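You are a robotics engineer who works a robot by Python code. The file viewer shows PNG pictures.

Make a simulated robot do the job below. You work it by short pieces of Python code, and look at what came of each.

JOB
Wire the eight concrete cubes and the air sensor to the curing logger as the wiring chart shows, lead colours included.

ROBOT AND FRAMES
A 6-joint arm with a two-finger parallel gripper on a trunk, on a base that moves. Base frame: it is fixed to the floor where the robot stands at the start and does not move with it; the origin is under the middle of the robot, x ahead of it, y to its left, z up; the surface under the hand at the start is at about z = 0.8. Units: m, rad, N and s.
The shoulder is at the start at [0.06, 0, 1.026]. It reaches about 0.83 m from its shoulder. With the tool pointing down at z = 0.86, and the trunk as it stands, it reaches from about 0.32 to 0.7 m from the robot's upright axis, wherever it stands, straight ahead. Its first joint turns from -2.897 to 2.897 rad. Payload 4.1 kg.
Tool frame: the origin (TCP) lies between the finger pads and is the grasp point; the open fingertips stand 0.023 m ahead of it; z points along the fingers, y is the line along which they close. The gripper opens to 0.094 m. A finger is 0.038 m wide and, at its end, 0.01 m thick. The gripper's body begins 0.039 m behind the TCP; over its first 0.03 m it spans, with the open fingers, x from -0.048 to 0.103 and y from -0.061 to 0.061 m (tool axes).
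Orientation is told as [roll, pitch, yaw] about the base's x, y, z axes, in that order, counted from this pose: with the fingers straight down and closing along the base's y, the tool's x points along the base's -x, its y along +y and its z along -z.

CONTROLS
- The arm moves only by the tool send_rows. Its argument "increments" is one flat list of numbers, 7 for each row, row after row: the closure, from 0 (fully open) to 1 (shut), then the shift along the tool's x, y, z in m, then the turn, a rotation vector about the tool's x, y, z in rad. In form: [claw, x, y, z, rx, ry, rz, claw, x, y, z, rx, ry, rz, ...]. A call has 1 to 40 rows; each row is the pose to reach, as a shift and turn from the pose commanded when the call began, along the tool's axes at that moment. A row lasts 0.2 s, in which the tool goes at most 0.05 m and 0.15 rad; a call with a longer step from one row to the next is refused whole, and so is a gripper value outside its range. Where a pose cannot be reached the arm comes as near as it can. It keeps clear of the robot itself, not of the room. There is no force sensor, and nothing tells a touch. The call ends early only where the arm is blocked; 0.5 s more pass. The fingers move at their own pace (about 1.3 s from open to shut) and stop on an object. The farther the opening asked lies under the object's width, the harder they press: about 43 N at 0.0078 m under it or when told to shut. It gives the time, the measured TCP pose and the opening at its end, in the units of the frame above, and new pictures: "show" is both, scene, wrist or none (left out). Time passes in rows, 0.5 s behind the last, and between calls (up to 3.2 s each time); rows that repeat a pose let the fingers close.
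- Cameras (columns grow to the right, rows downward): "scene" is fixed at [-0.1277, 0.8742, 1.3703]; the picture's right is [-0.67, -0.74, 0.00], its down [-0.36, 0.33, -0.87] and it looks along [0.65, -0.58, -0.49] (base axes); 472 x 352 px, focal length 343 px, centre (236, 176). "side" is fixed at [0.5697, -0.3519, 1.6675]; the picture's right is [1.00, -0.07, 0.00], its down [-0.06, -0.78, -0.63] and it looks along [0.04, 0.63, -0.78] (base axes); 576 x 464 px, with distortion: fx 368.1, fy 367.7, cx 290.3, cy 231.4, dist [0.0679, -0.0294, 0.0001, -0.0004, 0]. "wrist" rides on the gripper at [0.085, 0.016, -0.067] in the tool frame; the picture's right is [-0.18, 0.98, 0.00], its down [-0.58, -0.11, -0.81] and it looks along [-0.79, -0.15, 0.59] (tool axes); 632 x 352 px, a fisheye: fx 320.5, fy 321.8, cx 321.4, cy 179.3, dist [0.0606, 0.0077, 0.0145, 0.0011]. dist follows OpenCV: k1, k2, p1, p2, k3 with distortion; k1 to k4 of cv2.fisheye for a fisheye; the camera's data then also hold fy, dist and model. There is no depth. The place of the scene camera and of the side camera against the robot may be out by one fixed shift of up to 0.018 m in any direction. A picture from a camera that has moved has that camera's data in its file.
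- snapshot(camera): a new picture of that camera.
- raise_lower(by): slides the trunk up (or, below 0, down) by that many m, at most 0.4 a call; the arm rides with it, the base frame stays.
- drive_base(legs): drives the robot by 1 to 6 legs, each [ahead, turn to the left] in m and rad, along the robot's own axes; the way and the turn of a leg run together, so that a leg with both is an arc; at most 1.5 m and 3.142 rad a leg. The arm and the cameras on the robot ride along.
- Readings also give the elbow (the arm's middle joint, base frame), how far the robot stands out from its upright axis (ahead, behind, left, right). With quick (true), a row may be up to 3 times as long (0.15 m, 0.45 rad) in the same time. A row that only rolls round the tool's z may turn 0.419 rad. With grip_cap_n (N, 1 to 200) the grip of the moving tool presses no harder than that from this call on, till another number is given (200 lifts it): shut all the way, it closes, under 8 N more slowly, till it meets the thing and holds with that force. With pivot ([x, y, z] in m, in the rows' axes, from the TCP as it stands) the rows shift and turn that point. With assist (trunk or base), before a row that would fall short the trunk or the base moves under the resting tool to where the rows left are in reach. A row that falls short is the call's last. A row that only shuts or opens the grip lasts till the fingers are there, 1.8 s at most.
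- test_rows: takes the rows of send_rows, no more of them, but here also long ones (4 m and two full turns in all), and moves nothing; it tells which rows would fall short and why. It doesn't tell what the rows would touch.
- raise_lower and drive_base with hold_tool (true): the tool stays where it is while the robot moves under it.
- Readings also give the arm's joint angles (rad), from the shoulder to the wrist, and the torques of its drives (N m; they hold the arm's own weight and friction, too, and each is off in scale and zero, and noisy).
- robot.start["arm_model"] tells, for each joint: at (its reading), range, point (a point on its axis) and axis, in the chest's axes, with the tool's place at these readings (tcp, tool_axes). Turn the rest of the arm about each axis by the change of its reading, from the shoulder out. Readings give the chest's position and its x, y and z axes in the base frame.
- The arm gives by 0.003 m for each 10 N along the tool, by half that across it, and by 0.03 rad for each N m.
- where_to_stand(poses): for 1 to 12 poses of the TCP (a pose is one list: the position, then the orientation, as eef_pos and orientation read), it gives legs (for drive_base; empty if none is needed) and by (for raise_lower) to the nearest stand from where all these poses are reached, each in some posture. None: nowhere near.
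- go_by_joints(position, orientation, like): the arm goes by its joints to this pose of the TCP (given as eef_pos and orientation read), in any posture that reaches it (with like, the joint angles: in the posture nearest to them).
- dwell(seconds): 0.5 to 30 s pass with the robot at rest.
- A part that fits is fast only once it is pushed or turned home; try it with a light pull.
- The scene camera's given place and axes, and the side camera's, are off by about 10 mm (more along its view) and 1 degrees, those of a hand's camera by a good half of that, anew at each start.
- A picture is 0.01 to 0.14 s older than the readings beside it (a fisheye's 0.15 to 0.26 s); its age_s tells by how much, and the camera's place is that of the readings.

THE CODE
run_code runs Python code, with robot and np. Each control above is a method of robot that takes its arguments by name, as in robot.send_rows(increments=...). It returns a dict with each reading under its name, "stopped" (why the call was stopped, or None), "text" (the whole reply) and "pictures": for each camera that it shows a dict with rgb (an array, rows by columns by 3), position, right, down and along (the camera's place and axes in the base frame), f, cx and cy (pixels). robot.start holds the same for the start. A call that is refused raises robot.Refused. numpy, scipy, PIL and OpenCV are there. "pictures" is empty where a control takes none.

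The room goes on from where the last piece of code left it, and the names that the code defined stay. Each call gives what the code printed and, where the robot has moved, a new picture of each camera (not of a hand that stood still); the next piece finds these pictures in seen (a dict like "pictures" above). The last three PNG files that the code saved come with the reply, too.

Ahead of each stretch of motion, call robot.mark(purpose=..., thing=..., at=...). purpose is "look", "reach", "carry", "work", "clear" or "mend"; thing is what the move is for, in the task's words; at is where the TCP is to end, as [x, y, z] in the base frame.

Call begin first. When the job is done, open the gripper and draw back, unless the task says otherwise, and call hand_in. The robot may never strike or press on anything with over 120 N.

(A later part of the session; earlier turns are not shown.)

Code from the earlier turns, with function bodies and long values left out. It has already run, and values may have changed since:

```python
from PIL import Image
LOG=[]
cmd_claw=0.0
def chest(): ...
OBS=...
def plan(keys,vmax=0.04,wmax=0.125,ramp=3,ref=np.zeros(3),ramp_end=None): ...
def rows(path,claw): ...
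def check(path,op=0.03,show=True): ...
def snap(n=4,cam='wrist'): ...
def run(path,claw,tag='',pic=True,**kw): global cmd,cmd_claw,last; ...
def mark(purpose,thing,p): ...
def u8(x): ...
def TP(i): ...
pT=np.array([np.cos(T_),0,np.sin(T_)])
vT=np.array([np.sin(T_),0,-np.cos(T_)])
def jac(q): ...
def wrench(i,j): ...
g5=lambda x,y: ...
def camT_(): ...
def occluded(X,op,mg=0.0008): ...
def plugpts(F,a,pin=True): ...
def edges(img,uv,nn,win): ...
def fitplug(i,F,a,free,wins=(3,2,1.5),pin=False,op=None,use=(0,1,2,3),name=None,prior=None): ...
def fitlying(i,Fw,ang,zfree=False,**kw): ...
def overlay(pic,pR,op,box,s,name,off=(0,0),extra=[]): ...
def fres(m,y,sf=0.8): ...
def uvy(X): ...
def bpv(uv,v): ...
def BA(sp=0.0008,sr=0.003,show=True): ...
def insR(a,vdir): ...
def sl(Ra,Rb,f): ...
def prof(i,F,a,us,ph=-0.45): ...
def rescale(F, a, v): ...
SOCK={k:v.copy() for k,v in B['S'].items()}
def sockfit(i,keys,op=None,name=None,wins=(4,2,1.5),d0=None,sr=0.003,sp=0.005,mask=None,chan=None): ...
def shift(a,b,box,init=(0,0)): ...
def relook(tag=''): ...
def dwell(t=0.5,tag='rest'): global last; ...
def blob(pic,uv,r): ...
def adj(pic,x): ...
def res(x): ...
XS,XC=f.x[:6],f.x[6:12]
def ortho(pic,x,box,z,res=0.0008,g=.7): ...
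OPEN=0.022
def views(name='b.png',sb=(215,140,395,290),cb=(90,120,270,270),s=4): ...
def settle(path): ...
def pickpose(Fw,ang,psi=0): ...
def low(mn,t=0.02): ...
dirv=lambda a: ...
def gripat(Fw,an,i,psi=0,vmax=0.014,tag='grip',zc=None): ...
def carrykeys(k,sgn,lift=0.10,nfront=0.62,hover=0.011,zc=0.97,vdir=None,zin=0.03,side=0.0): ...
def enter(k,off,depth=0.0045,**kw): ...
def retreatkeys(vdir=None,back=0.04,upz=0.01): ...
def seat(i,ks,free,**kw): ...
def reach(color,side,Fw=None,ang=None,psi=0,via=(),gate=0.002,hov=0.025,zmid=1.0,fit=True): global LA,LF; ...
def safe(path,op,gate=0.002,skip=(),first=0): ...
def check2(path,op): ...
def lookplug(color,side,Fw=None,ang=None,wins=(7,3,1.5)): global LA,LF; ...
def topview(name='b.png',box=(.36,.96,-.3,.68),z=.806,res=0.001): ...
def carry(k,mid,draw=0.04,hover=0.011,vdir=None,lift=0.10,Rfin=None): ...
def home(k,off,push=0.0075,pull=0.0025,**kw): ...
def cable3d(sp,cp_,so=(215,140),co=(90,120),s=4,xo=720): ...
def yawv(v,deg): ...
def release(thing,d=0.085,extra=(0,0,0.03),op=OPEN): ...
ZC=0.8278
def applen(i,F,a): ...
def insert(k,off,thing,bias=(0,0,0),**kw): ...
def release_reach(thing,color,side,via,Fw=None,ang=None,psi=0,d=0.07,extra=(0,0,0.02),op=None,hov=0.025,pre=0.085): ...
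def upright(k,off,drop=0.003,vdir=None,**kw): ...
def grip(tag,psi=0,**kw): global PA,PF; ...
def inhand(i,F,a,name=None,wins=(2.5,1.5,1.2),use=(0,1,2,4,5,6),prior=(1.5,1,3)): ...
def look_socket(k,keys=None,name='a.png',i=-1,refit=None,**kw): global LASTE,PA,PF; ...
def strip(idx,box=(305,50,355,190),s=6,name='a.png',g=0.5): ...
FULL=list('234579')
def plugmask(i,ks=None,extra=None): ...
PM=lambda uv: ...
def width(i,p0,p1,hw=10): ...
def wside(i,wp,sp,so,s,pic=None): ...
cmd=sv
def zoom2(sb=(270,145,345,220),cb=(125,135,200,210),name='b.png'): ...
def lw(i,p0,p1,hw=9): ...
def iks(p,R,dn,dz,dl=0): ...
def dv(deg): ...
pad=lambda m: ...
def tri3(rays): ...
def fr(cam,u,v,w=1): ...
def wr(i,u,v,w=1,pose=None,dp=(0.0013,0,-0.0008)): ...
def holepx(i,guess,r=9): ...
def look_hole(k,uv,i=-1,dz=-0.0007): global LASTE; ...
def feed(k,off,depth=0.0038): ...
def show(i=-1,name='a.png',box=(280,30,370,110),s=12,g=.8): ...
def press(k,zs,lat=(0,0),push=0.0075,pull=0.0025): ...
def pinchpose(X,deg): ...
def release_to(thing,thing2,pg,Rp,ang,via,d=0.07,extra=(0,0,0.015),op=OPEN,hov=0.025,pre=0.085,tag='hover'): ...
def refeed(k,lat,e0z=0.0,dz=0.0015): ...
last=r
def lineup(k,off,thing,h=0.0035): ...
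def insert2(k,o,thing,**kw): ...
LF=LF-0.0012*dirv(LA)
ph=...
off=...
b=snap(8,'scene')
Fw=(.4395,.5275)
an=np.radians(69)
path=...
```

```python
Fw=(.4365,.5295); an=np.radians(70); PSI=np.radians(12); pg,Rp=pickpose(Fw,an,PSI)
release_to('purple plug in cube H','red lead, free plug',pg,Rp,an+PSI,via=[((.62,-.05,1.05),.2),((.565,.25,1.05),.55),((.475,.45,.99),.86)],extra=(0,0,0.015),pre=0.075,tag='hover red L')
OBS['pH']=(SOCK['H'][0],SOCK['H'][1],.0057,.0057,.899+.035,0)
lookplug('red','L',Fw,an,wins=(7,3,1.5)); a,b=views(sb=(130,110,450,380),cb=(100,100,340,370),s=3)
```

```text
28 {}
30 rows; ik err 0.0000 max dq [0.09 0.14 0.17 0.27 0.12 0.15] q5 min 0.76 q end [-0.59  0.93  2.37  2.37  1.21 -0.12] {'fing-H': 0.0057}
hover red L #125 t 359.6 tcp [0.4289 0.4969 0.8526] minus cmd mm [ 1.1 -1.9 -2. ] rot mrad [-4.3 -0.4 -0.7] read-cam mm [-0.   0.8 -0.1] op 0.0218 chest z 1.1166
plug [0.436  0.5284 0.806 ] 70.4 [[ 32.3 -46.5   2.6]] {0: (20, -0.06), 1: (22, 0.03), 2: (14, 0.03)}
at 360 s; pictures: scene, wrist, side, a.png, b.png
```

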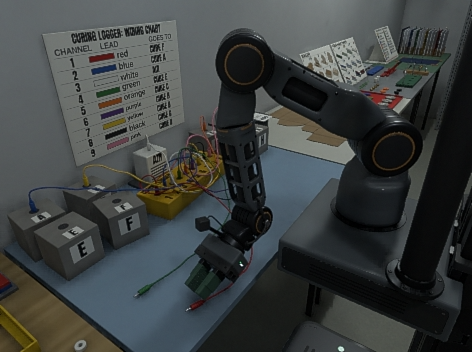

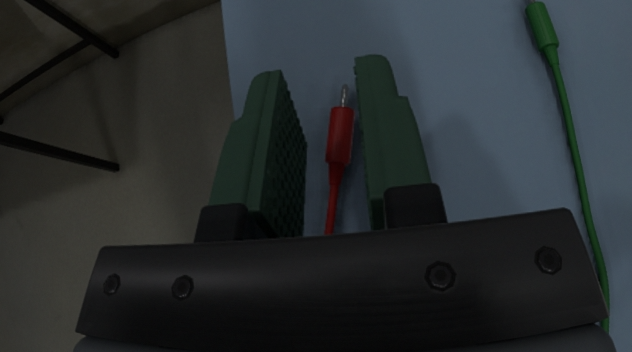

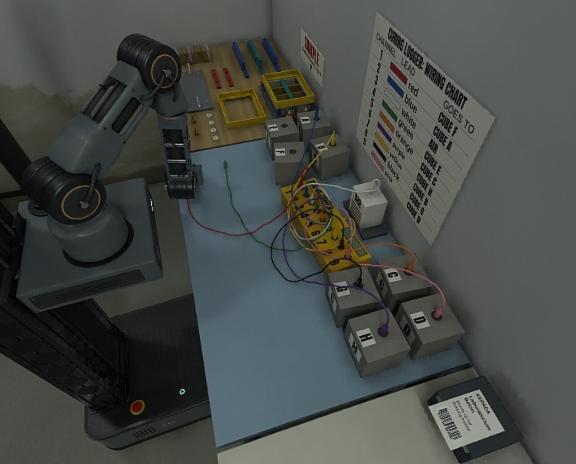

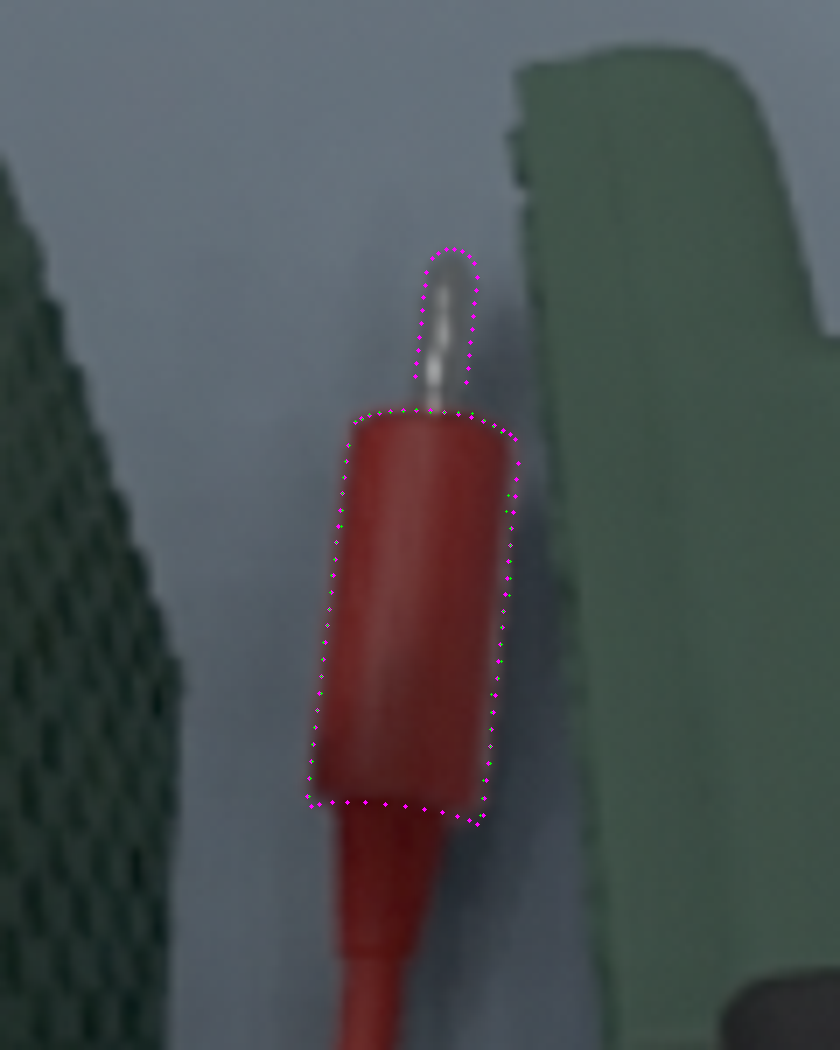

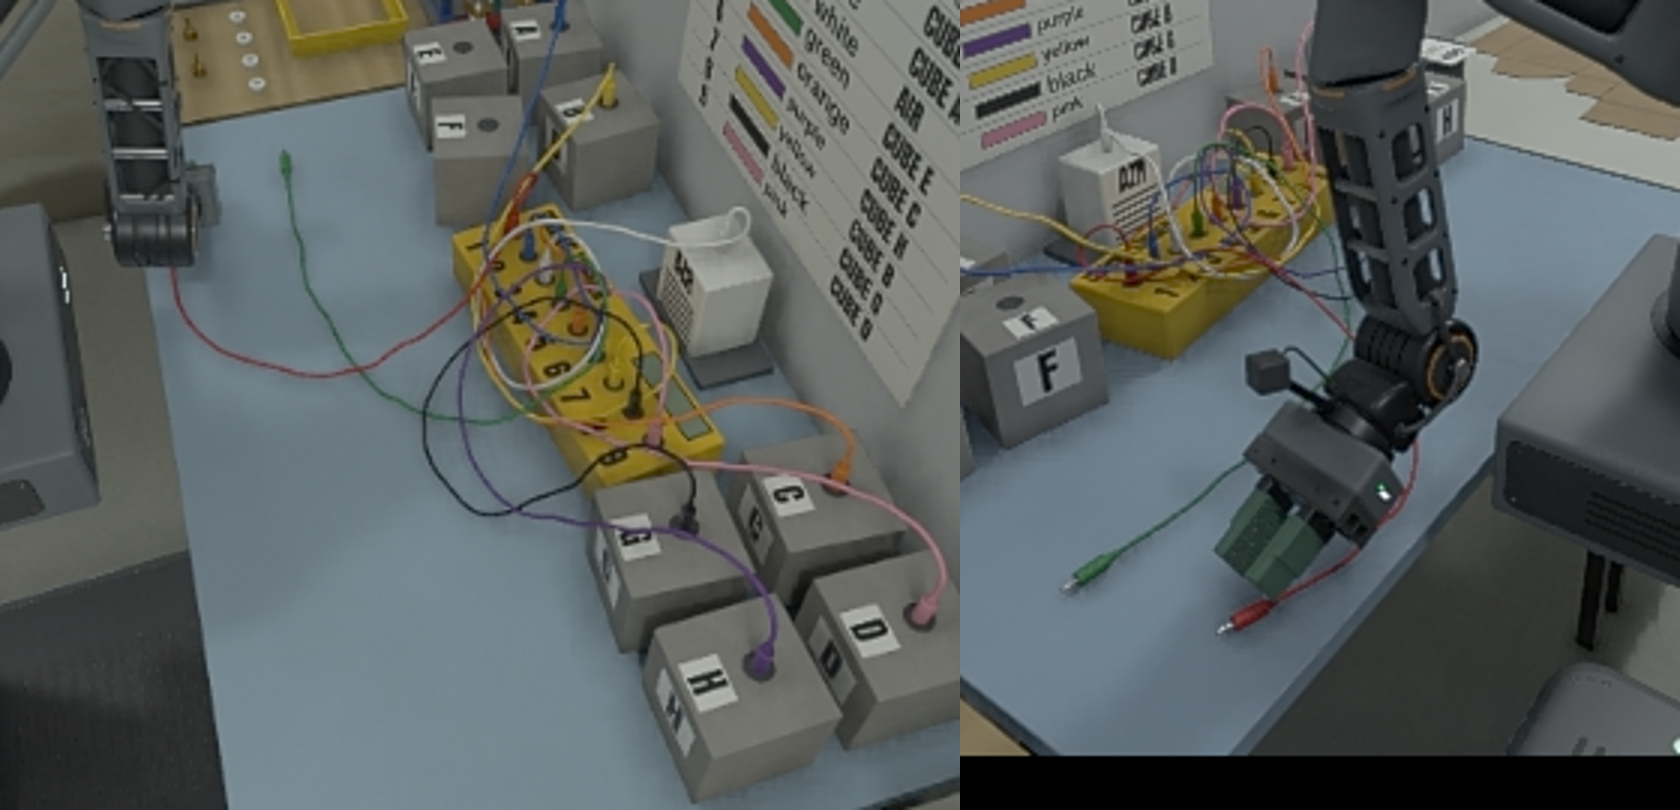

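```python
cmd[0]=cmd[0]-[0,0,0.0015]
gripat(LF,LA,len(LOG)-1,PSI,tag='grip red L'); i=len(LOG)-1
z=0.5*(LOG[i]['pos'][2]+TP(i)[0][2]); v=0.7*(0.8061-z)+0.3*-0.0228; print('v %.1f'%(v*1e3))
assert 0.009<last['opening']<0.0118
PF=0.0335*pT+v*vT; PA=pT.copy()
path,ph=carry('F',[((.535,.52,.945),.5),((.65,.475,.95),.9),((.735,.444,.93),1)],draw=0.025,hover=0.011,vdir=-dv(-35),lift=0.10)
path=settle(path); safe(path,0.011,first=1); check(path,0.011)
mark('carry','red lead, plug to cube F',ph-[0,0,.025]); run(path,1.0,'hover F'); PF,PA=inhand(-1,PF,PA,'c.png',wins=(5,2.5,1.2))
off=look_socket('F',keys=['F'],wins=(9,3,1.5),sp=0.003,d0=(0.0005,-0.001,0)); a,b=views(sb=(200,110,400,280),cb=(20,110,240,280))
```

```text
grip red L #126 t 361.4 tcp [0.427  0.4992 0.8286] minus cmd mm [ 0.6 -0.5  0.8] rot mrad [-5.8 -0.6 -2.6] read-cam mm [ 0.4 -1.8 -0.4] op 0.0107 chest z 1.1166
tq [  0.45 -13.78  -0.12  -0.24  -0.17   0.9   -0.02] before [  0.28 -13.78  -0.11  -0.49  -0.09   0.87  -0.06]
v -22.5
[[0.433, 0.553, 0.814], [0.433, 0.562, 0.889], [0.469, 0.544, 0.93], [0.54, 0.518, 0.945], [0.588, 0.497, 0.947], [0.656, 0.473, 0.95], [0.736, 0.444, 0.929], [0.763, 0.436, 0.91]]
23 {}
24 rows; ik err 0.0000 max dq [0.03 0.16 0.09 0.4  0.18 0.31] q5 min 0.43 q end [-0.53  0.92  1.26 -0.58  0.86  1.53] {'fing-table': 0.0091, 'body-table': 0.0189}
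hover F #127 t 366.3 tcp [0.7472 0.4475 0.9588] minus cmd mm [ 2.3 -1.2  0.8] rot mrad [-1.7 -1.1  0.4] read-cam mm [-1.6 -1.3 -0.2] op 0.0107 chest z 1.1166
plug front u,v,y [ 33.69 -22.45   0.03] skew deg -0.22 tip [ 47.69 -22.45  -0.02] {1: (11, -0.07), 2: (9, -0.03), 4: (1, -0.36), 5: (7, 0.28), 6: (7, 0.03)}
plug front u,v,y [ 33.69 -22.45   0.03] skew deg -0.22 tip [ 47.69 -22.45  -0.02] {1: (11, -0.08), 2: (9, -0.03), 4: (1, -0.36), 5: (7, 0.28), 6: (7, 0.02)}
 sockfit #127 d [-0.5 -0.5 -0.3  0.5  1.1 -0. ] {'F': (72, 0.1)}
socket-tip [ -1.8    1.8  -11.33] socket-front z -25.33 pose-cmd [ 1.8  -1.73  0.5 ] axis [-0.002 -0.004 -1.   ] tq [  0.45 -19.75  -0.19  -7.14  -0.52  -0.21   0.03]
at 366 s; pictures: scene, wrist, side, c.png, a.png, b.png
```

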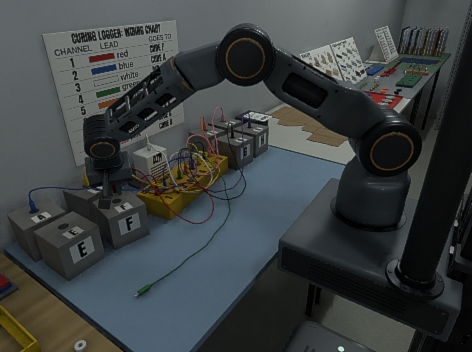

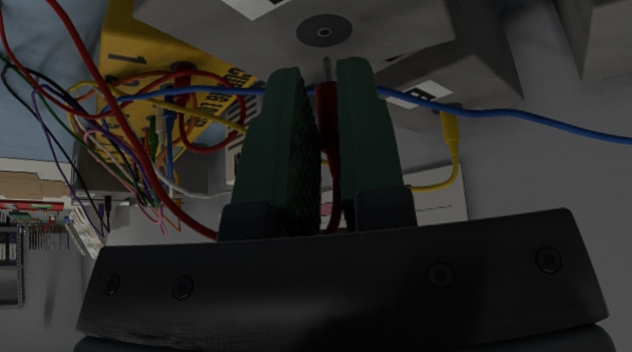

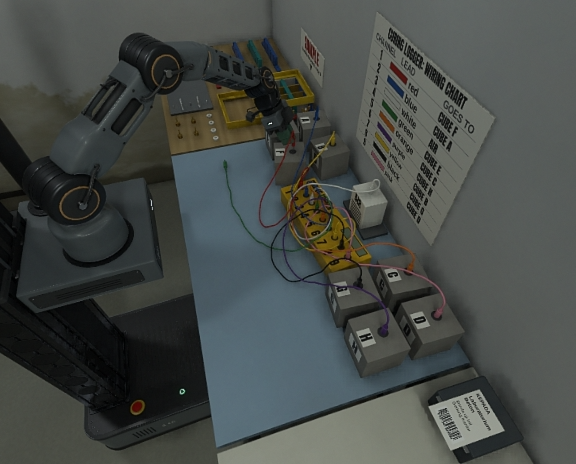

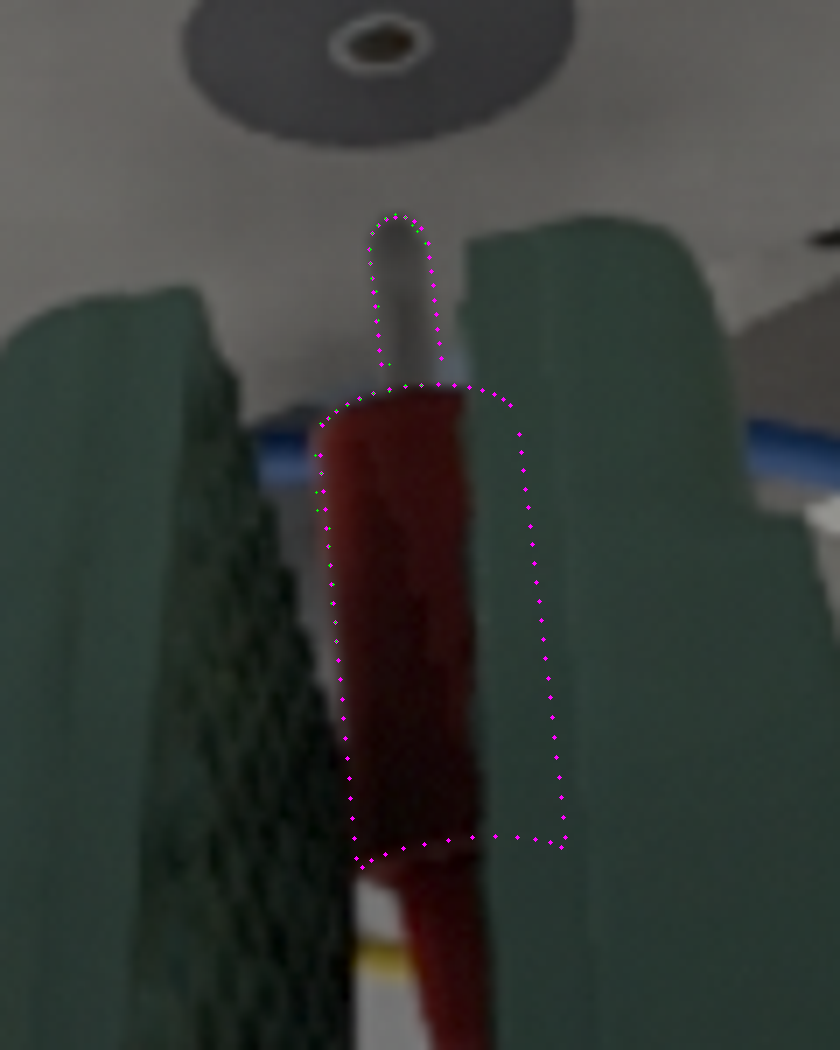

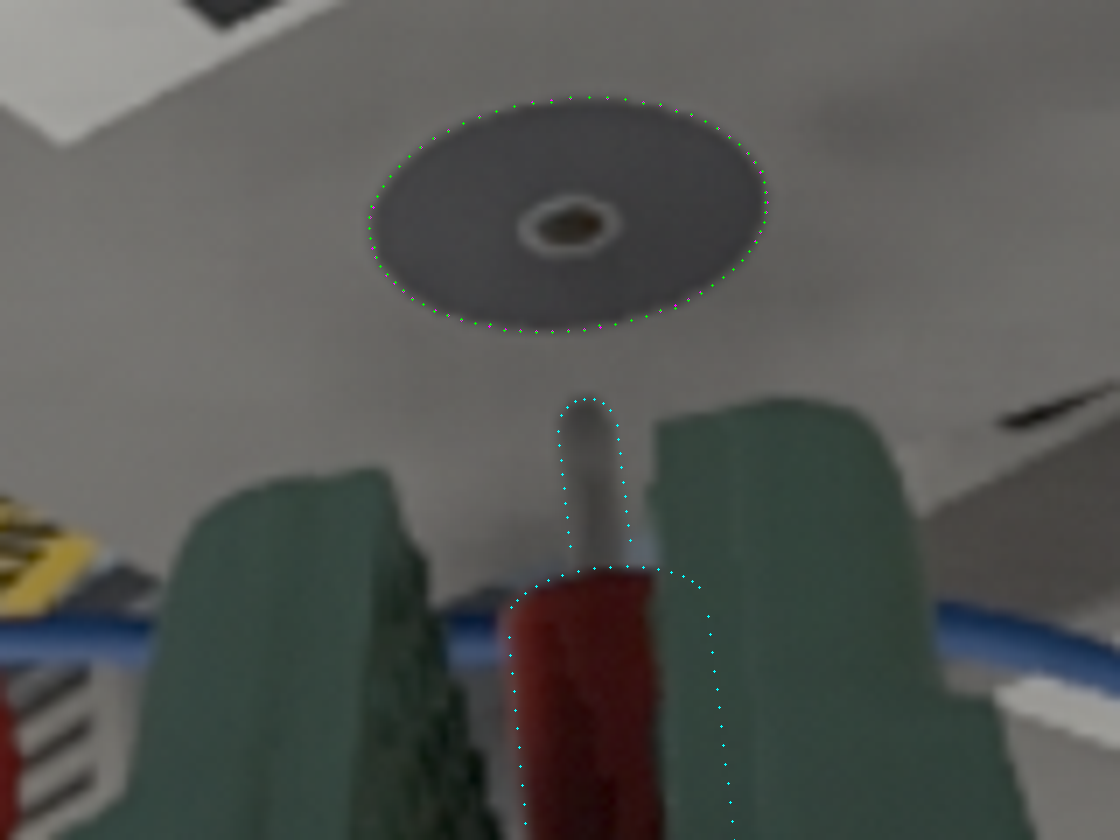

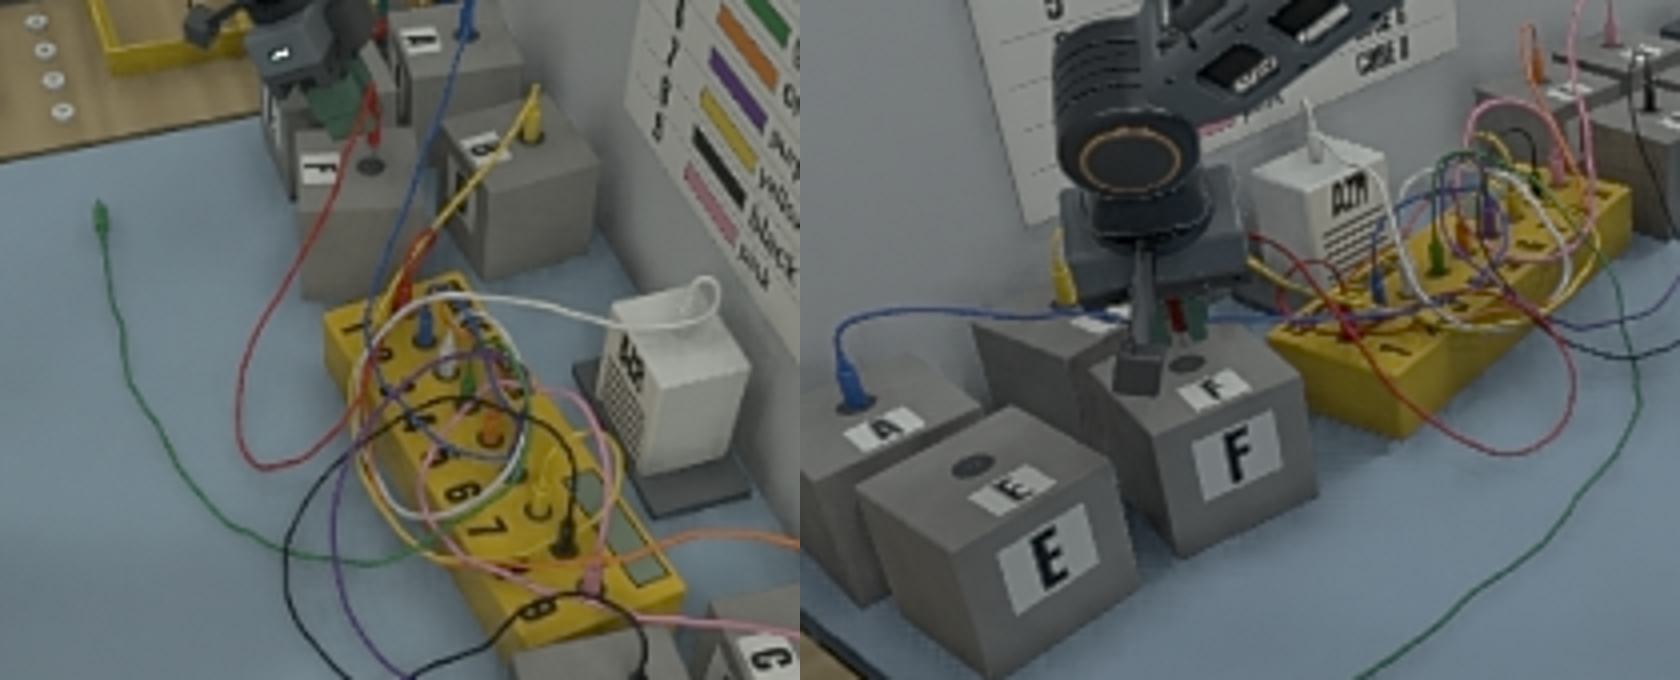

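```python
PA=pT.copy(); print(off)
off=lineup('F',off*np.array([.9,.9,1]),'red plug into cube F',h=0.0035)
print(off)
```

```text
[-0.00179556  0.0017953  -0.01132971]
lineup F #128 t 367.2 tcp [0.7448 0.4499 0.9503] minus cmd mm [ 1.6 -0.4  0.2] rot mrad [-0.8 -2.5 -0.1] read-cam mm [-0.1 -1.9  0.6] op 0.0107 chest z 1.1166
plug front u,v,y [ 33.7  -22.45   0.03] skew deg -0.44 tip [ 47.7  -22.45  -0.08] {1: (9, 0.01), 2: (9, -0.04), 4: (2, -0.43), 5: (9, 0.08), 6: (7, -0.08)}
 sockfit #128 d [ 0.9 -0.8  1.3 -0.9  1.1 -0. ] {'F': (56, 0.11)}
socket-tip [-0.94 -0.3  -4.49] socket-front z -18.49 pose-cmd [ 2.47 -1.26  1.47] axis [ 0.001 -0.002 -1.   ] tq [  0.46 -19.25  -0.03  -7.43  -0.47  -0.18   0.  ]
[-0.0009381  -0.00029923 -0.00449309]
at 367 s; pictures: scene, wrist, side, a.png
```

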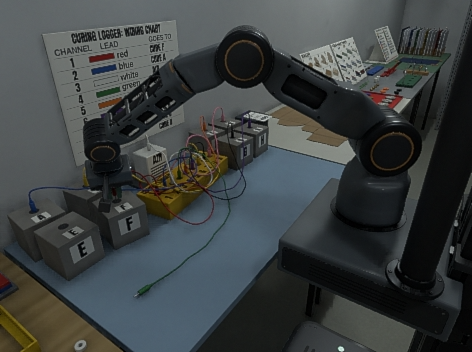

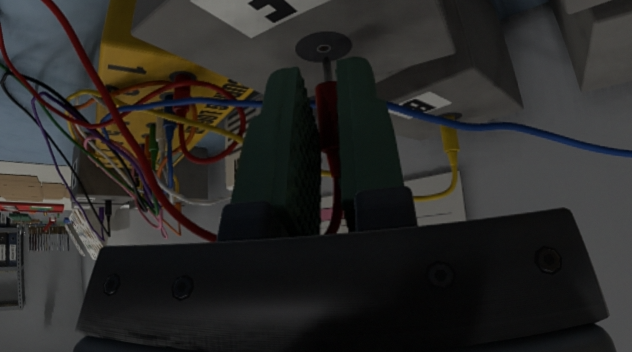

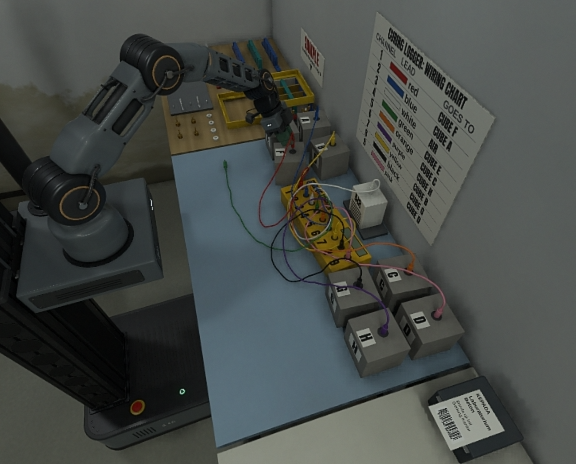

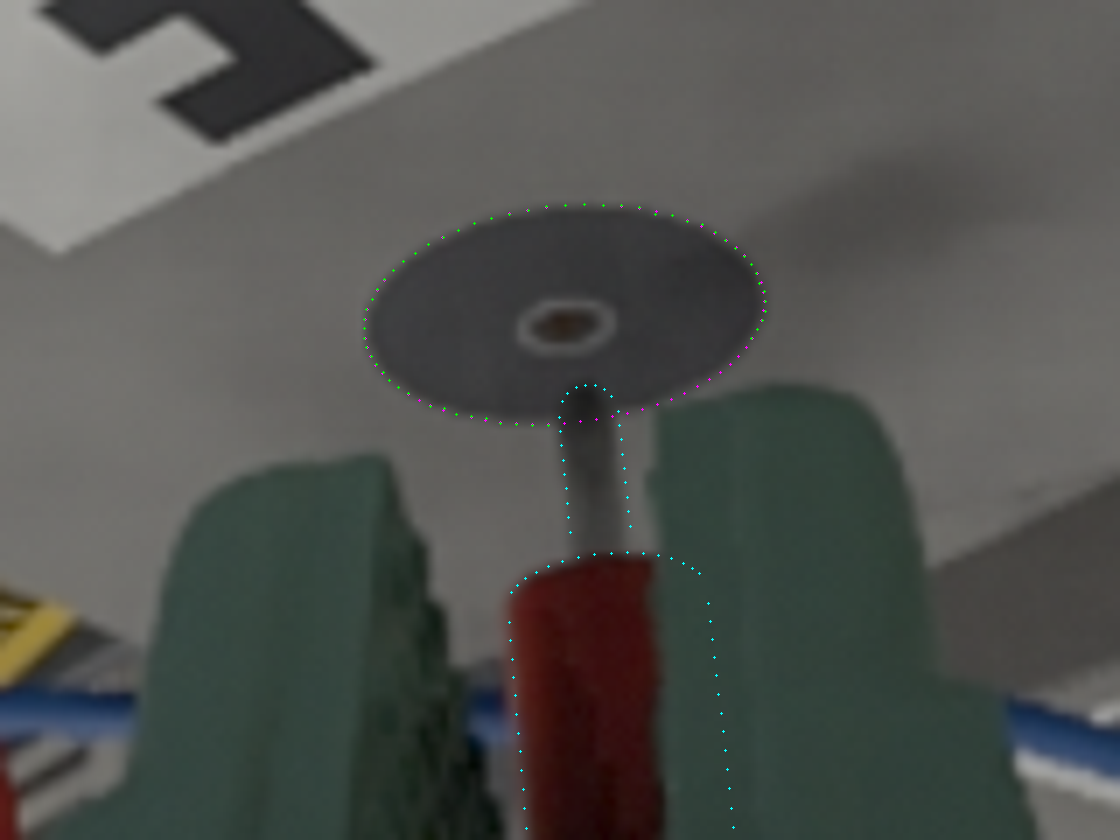

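```python
if np.hypot(*off[:2])<0.0022 and -0.006<off[2]<-0.001:
    off=insert2('F',off*np.array([.9,.9,1]),'red plug into cube F')
print(off)
```

```text
enter F #129 t 368.5 tcp [0.7439 0.4495 0.9427] minus cmd mm [ 1.5 -0.6  2.2] rot mrad [-0.8 -8.6  2.8] read-cam mm [-1.1 -1.6  0.3] op 0.0107 chest z 1.1166
plug front u,v,y [ 33.58 -22.45   0.11] skew deg 0.11 tip [ 47.58 -22.45   0.13] {1: (10, -0.03), 2: (9, 0.02), 5: (8, 0.1)}
 sockfit #129 d [ 0.9 -1.  -0.1  0.1  0.4 -0. ] {'F': (25, 0.11)}
socket-tip [-0.41  0.17  4.45] socket-front z -9.55 pose-cmd [ 2.43 -1.57  2.1 ] axis [ 0.008 -0.001 -1.   ] tq [  0.41 -17.66  -0.03  -5.19   0.16   0.21  -0.05]
home+pull F #130 t 370.5 tcp [0.7449 0.4489 0.9317] minus cmd mm [ 2.6 -1.2 -3.2] rot mrad [ 2.8 -3.9  4.2] read-cam mm [-1.5 -1.7  3.1] op 0.0107 chest z 1.117
plug front u,v,y [ 33.41 -22.45  -0.2 ] skew deg -1.39 tip [ 47.4  -22.45  -0.54] {1: (11, -0.04), 2: (9, -0.03)}
 sockfit #130 d [-0.3 -0.1  1.3 -0.2 -0.1 -0. ] {'F': (10, 0.2)}
socket-tip [ 0.08 -0.37 14.14] socket-front z 0.14 pose-cmd [ 2.28 -1.27 -1.83] axis [ 0.004  0.003 -1.   ] tq [  0.95 -21.83  -0.15  -6.61  -0.29   0.85  -0.04]
[ 0.00008265 -0.0003708   0.01413803]
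at 371 s; pictures: scene, wrist, side, a.png, b.png
```

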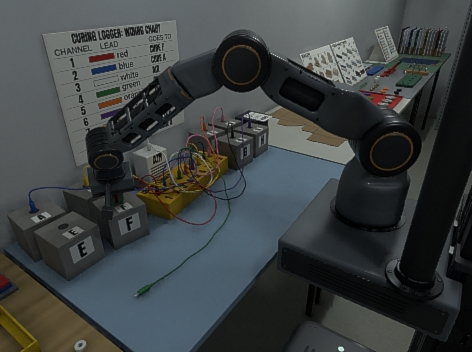

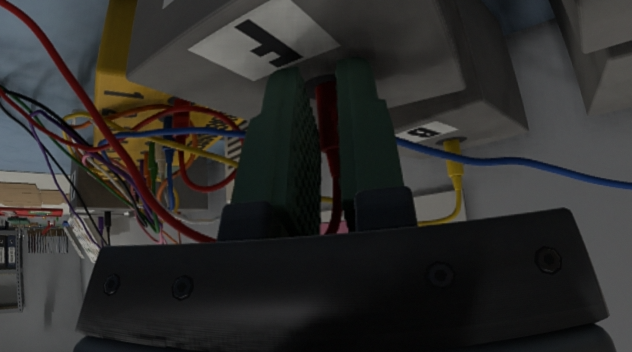

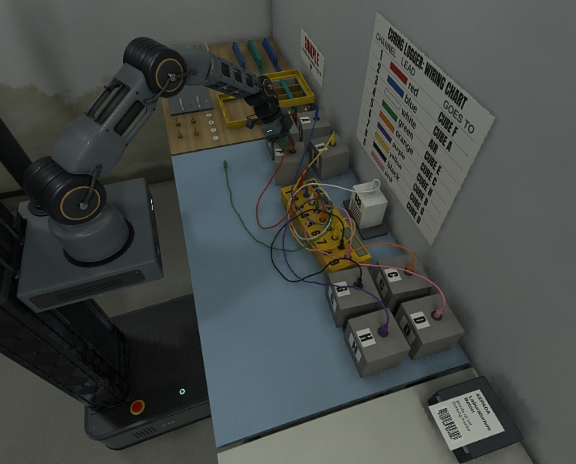

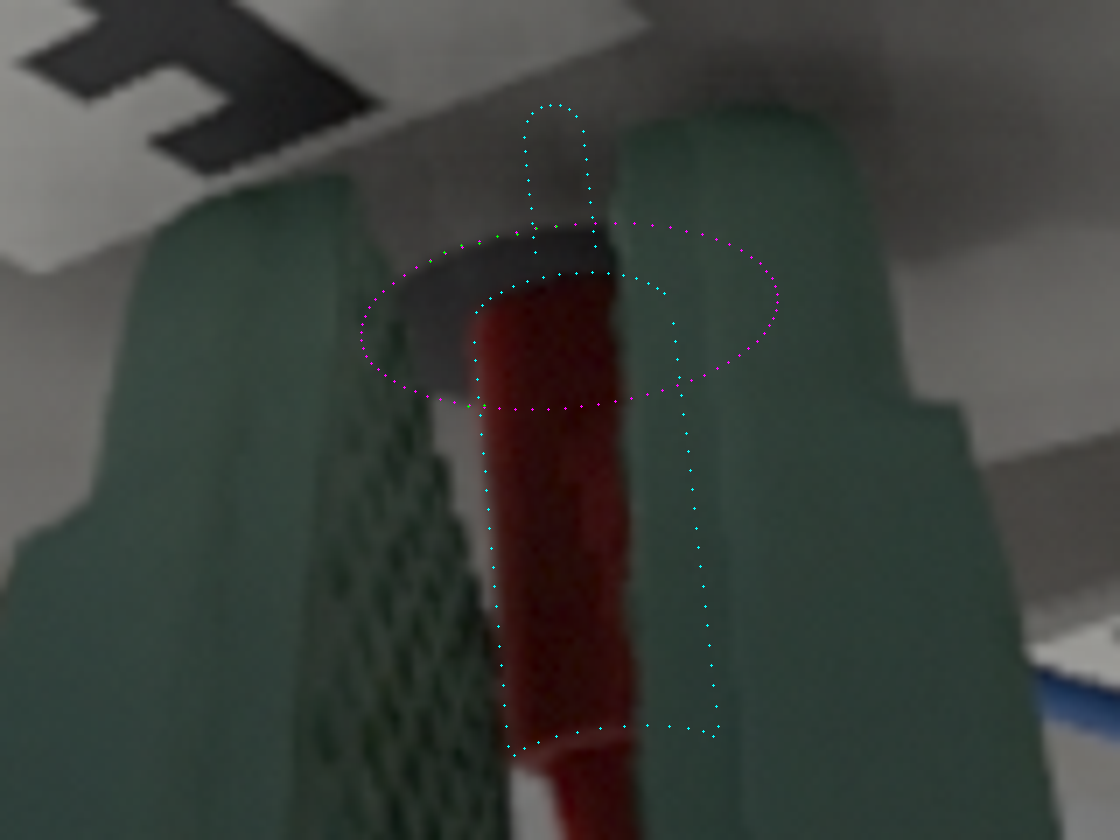

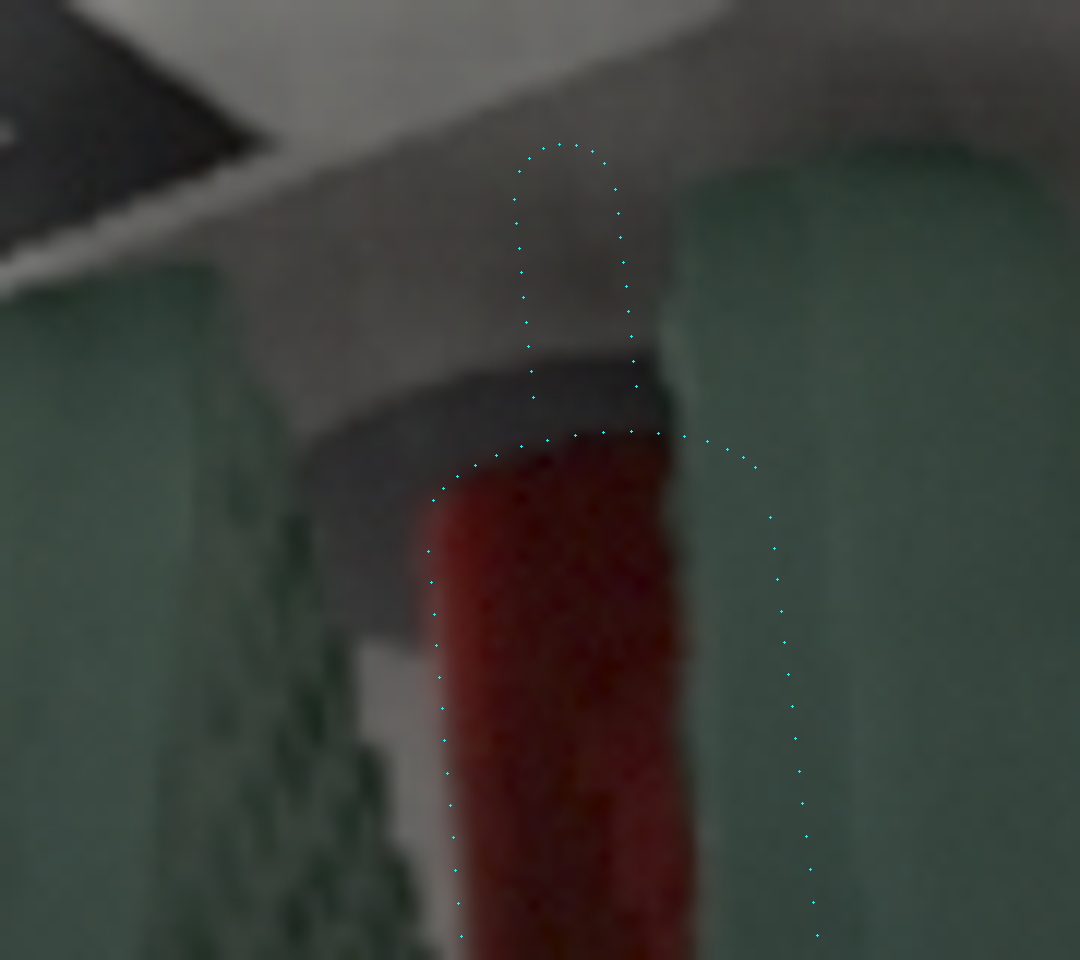

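```python
a,b=topview('b.png',box=(.42,.90,.10,.68),z=.806,res=0.0008)
Fw=np.array([.555,.563]); an=np.radians(84)
pg,Rp=pickpose(Fw,an,0); print(pg,Rp)
```

```text
[0.55165509 0.5311753  0.8296    ] [[ 0.04745493  0.9945219   0.09313554]
 [ 0.45150349 -0.10452846  0.8861255 ]
 [ 0.89100652  0.         -0.4539905 ]]
at 371 s; pictures: b.png
```

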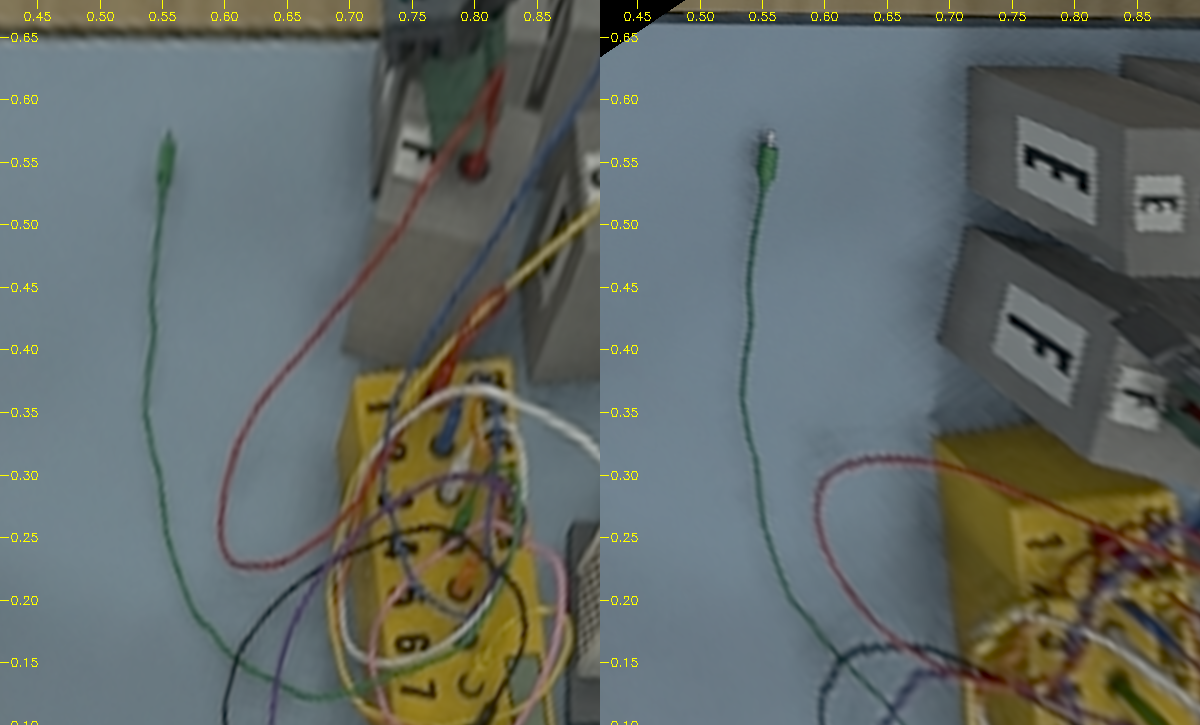

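```python
release_to('red plug in cube F','green lead, free plug',pg,Rp,an,via=[((.64,.50,1.02),.36),((.57,.52,.98),.78)],tag='green hover')
lookplug('green','L',Fw,an)
```

```text
21 {}
23 rows; ik err 0.0000 max dq [0.01 0.11 0.07 0.25 0.12 0.18] q5 min 0.62 q end [-0.46  0.99  1.96  2.06  1.    0.19] {'fing-F': 0.0052}
green hover #131 t 376.4 tcp [0.5521 0.528  0.8543] minus cmd mm [ 0.5 -3.2 -0.3] rot mrad [-3.4  0.5  1.2] read-cam mm [ 0.1 -1.2  0.4] op 0.0217 chest z 1.1164
plug [0.5543 0.5626 0.806 ] 82.6 [[ 34.8 -48.2  -1.4]] {0: (20, -0.86), 1: (22, 0.11), 2: (16, -0.0)}
at 376 s; pictures: scene, wrist, side, a.png
```

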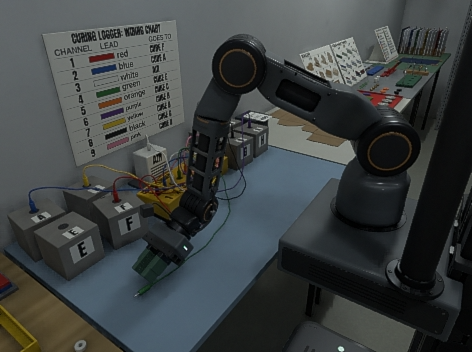

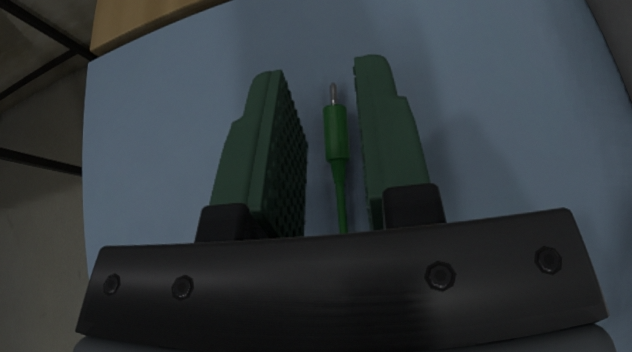

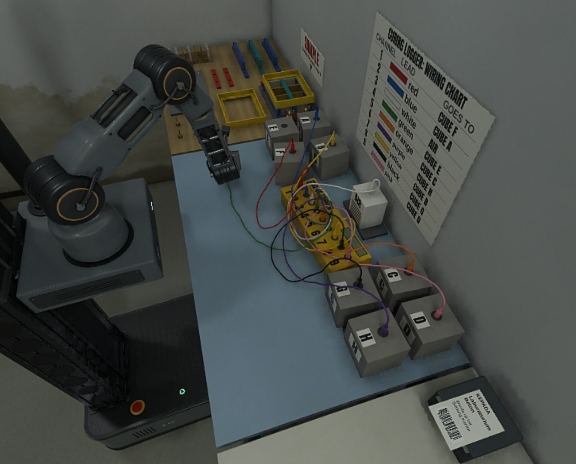

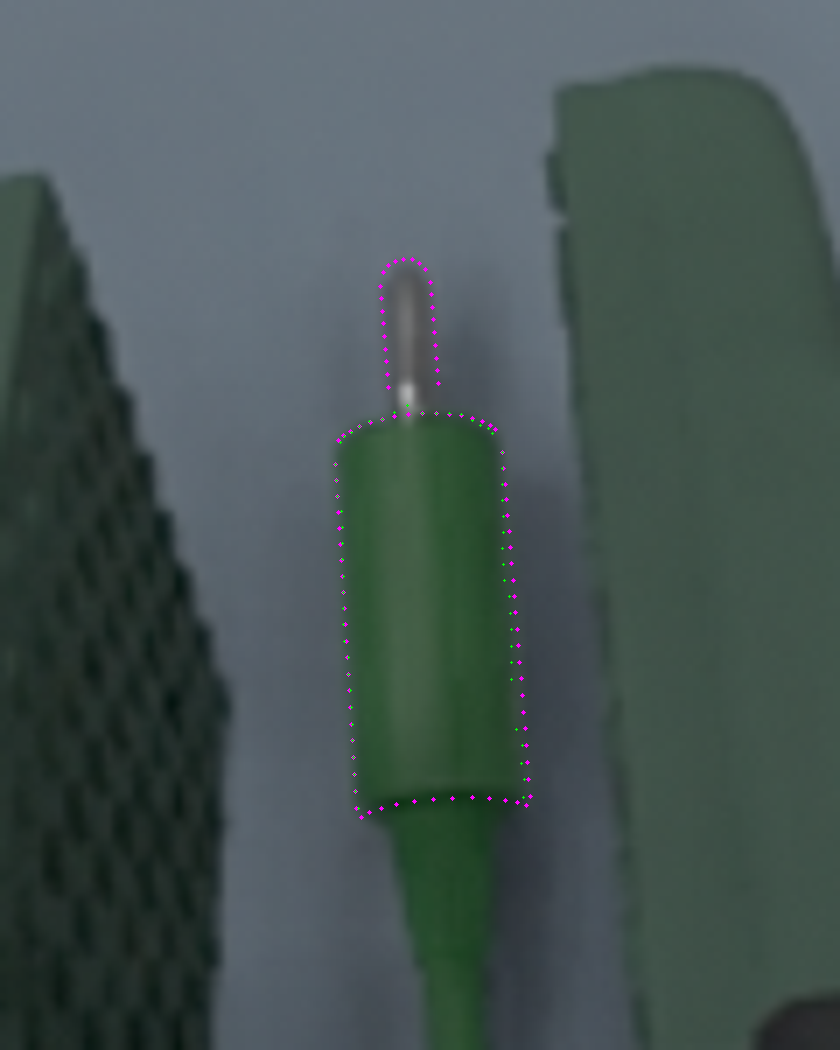

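```python
grip('green grip')
```

```text
green grip #132 t 378.2 tcp [0.5498 0.5334 0.8289] minus cmd mm [ 0.1 -0.7  1.1] rot mrad [-1.9 -0.5 -3.5] read-cam mm [ 0.6 -0.6 -0.2] op 0.0106 chest z 1.1164
tq [  0.67 -16.55  -0.07  -2.9    0.13   0.86   0.  ] before [  0.57 -16.3   -0.11  -3.08   0.15   0.79   0.01]
v -22.7
plug front u,v,y [ 30.44 -22.73   0.35] skew deg 0.69 tip [ 44.44 -22.73   0.52] {1: (9, -0.06), 2: (9, 0.06), 5: (7, 0.09), 6: (6, -0.13)}
at 378 s; pictures: scene, wrist, side, a.png
```

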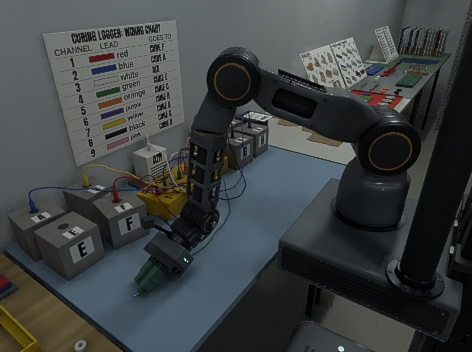

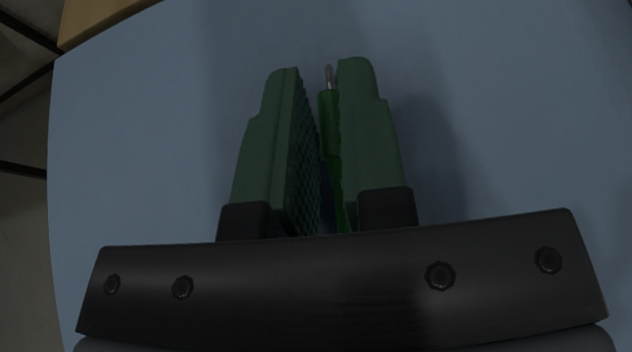

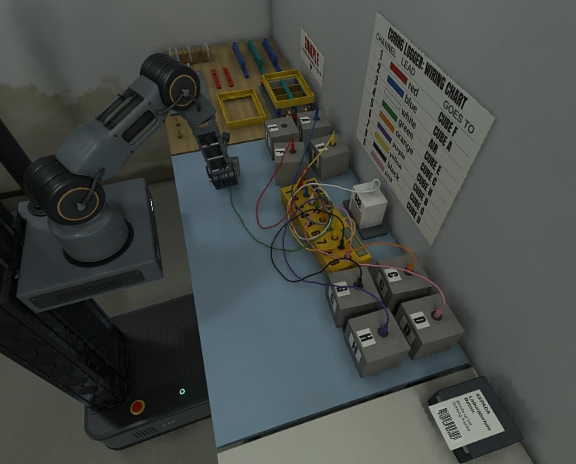

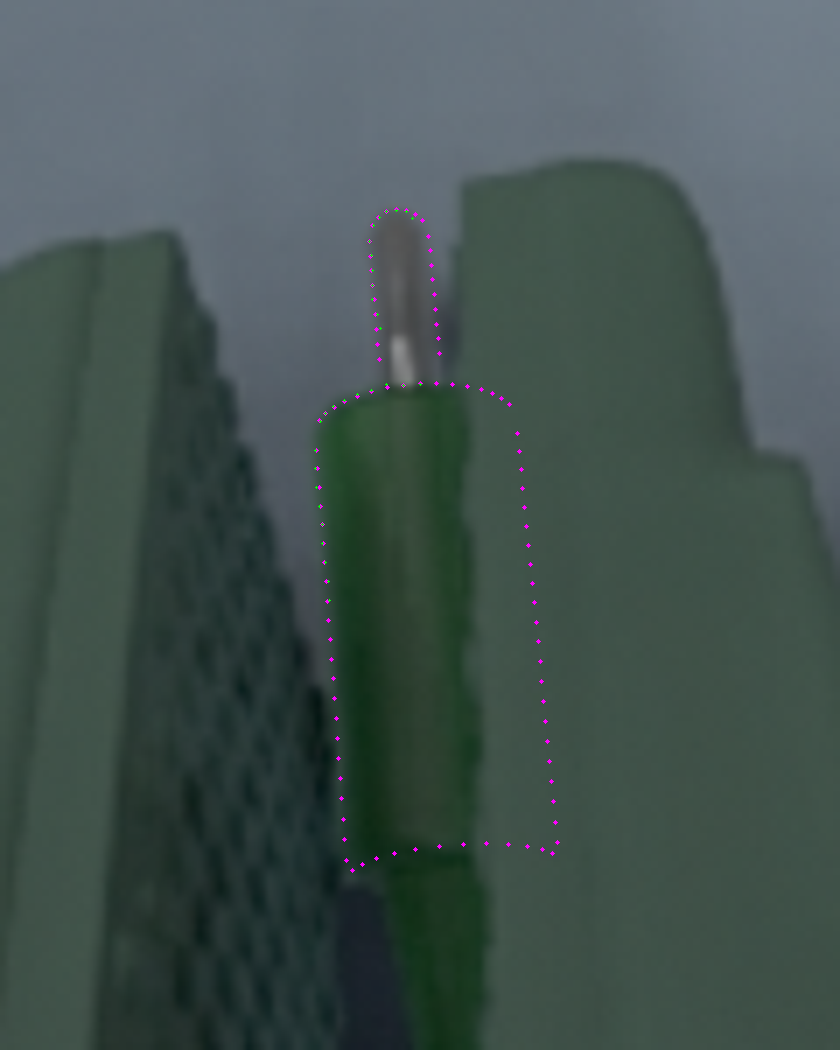

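```python
for yw in (0,-10):
    path,ph=carry('E',[((.61,.575,.945),.52),((.725,.572,.945),.92)],draw=0.008,hover=0.009,vdir=-dv(yw),lift=0.09)
    try: safe(path,0.0107,first=2); print('ok')
    except Exception as e: print(e)
```

```text
[[0.556, 0.58, 0.816], [0.553, 0.581, 0.881], [0.563, 0.578, 0.918], [0.595, 0.576, 0.943], [0.631, 0.573, 0.944], [0.674, 0.571, 0.943], [0.733, 0.572, 0.943], [0.773, 0.576, 0.912]]
22 {}
ok
[[0.556, 0.58, 0.816], [0.553, 0.58, 0.882], [0.566, 0.577, 0.922], [0.601, 0.576, 0.945], [0.64, 0.573, 0.943], [0.689, 0.571, 0.944], [0.752, 0.574, 0.931], [0.778, 0.576, 0.908]]
21 {}
ok
at 378 s; pictures: scene, wrist, side
```

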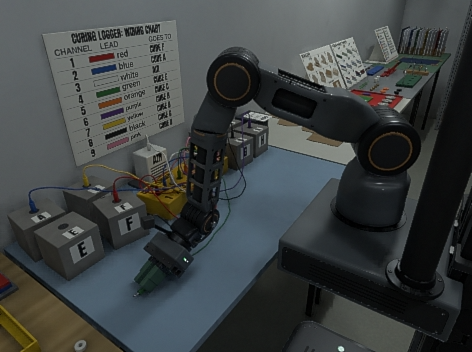

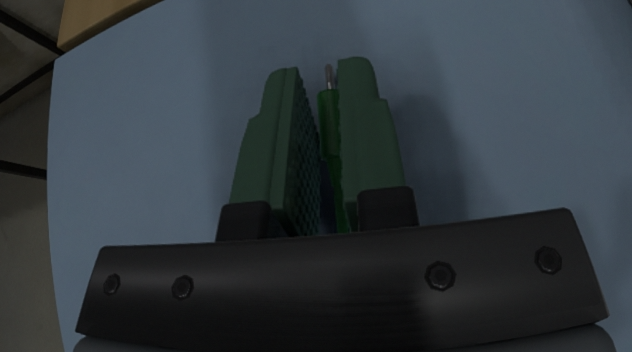

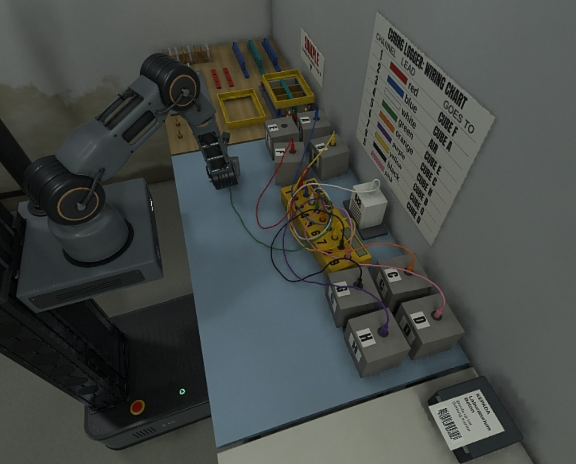

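```python
path,ph=carry('E',[((.61,.575,.945),.52),((.725,.572,.942),.92)],draw=0.008,hover=0.009,vdir=-dv(-4),lift=0.09)
Q,mn=check(path,0.0107); safe(path,0.0107,first=2)
assert Q[-1][2]>0.75
mark('carry','green plug to cube E',ph); run(path,1.0,'green over E')
off=look_socket('E',keys=['E'],wins=(9,3,1.5),sp=0.003,d0=(0.0005,-0.001,0)); print(off)
```

```text
[[0.556, 0.58, 0.816], [0.553, 0.58, 0.882], [0.565, 0.577, 0.922], [0.601, 0.576, 0.945], [0.639, 0.573, 0.943], [0.687, 0.571, 0.942], [0.75, 0.574, 0.93], [0.778, 0.576, 0.909]]
23 rows; ik err 0.0000 max dq [0.02 0.11 0.1  0.22 0.09 0.14] q5 min 0.57 q end [-0.66  1.11  0.91 -0.44  0.82  1.  ] {'fing-E': 0.0233, 'fing-table': 0.0111, 'body-table': 0.021}
21 {}
green over E #133 t 383.2 tcp [0.7573 0.5768 0.9545] minus cmd mm [ 2.4 -0.8  1.6] rot mrad [-3.7 -2.2 -5.4] read-cam mm [-0.7 -2.8 -0.2] op 0.0106 chest z 1.1164
plug front u,v,y [ 30.49 -22.73   0.31] skew deg 1.53 tip [ 44.49 -22.73   0.69] {1: (8, -0.04), 2: (9, 0.02), 5: (9, 0.01), 6: (5, -0.18)}
 sockfit #133 d [ 0.5 -1.5 -1.1 -1.1 -0.6 -0. ] {'E': (65, 0.1)}
socket-tip [-3.06  2.01 -9.44] socket-front z -23.44 pose-cmd [ 2.9  -2.36  0.42] axis [ 0.005  0.022 -1.   ] tq [  0.54 -21.86  -0.23  -7.88  -0.28  -0.49  -0.03]
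[-0.00306052  0.00201008 -0.00944241]
at 383 s; pictures: scene, wrist, side, a.png
```

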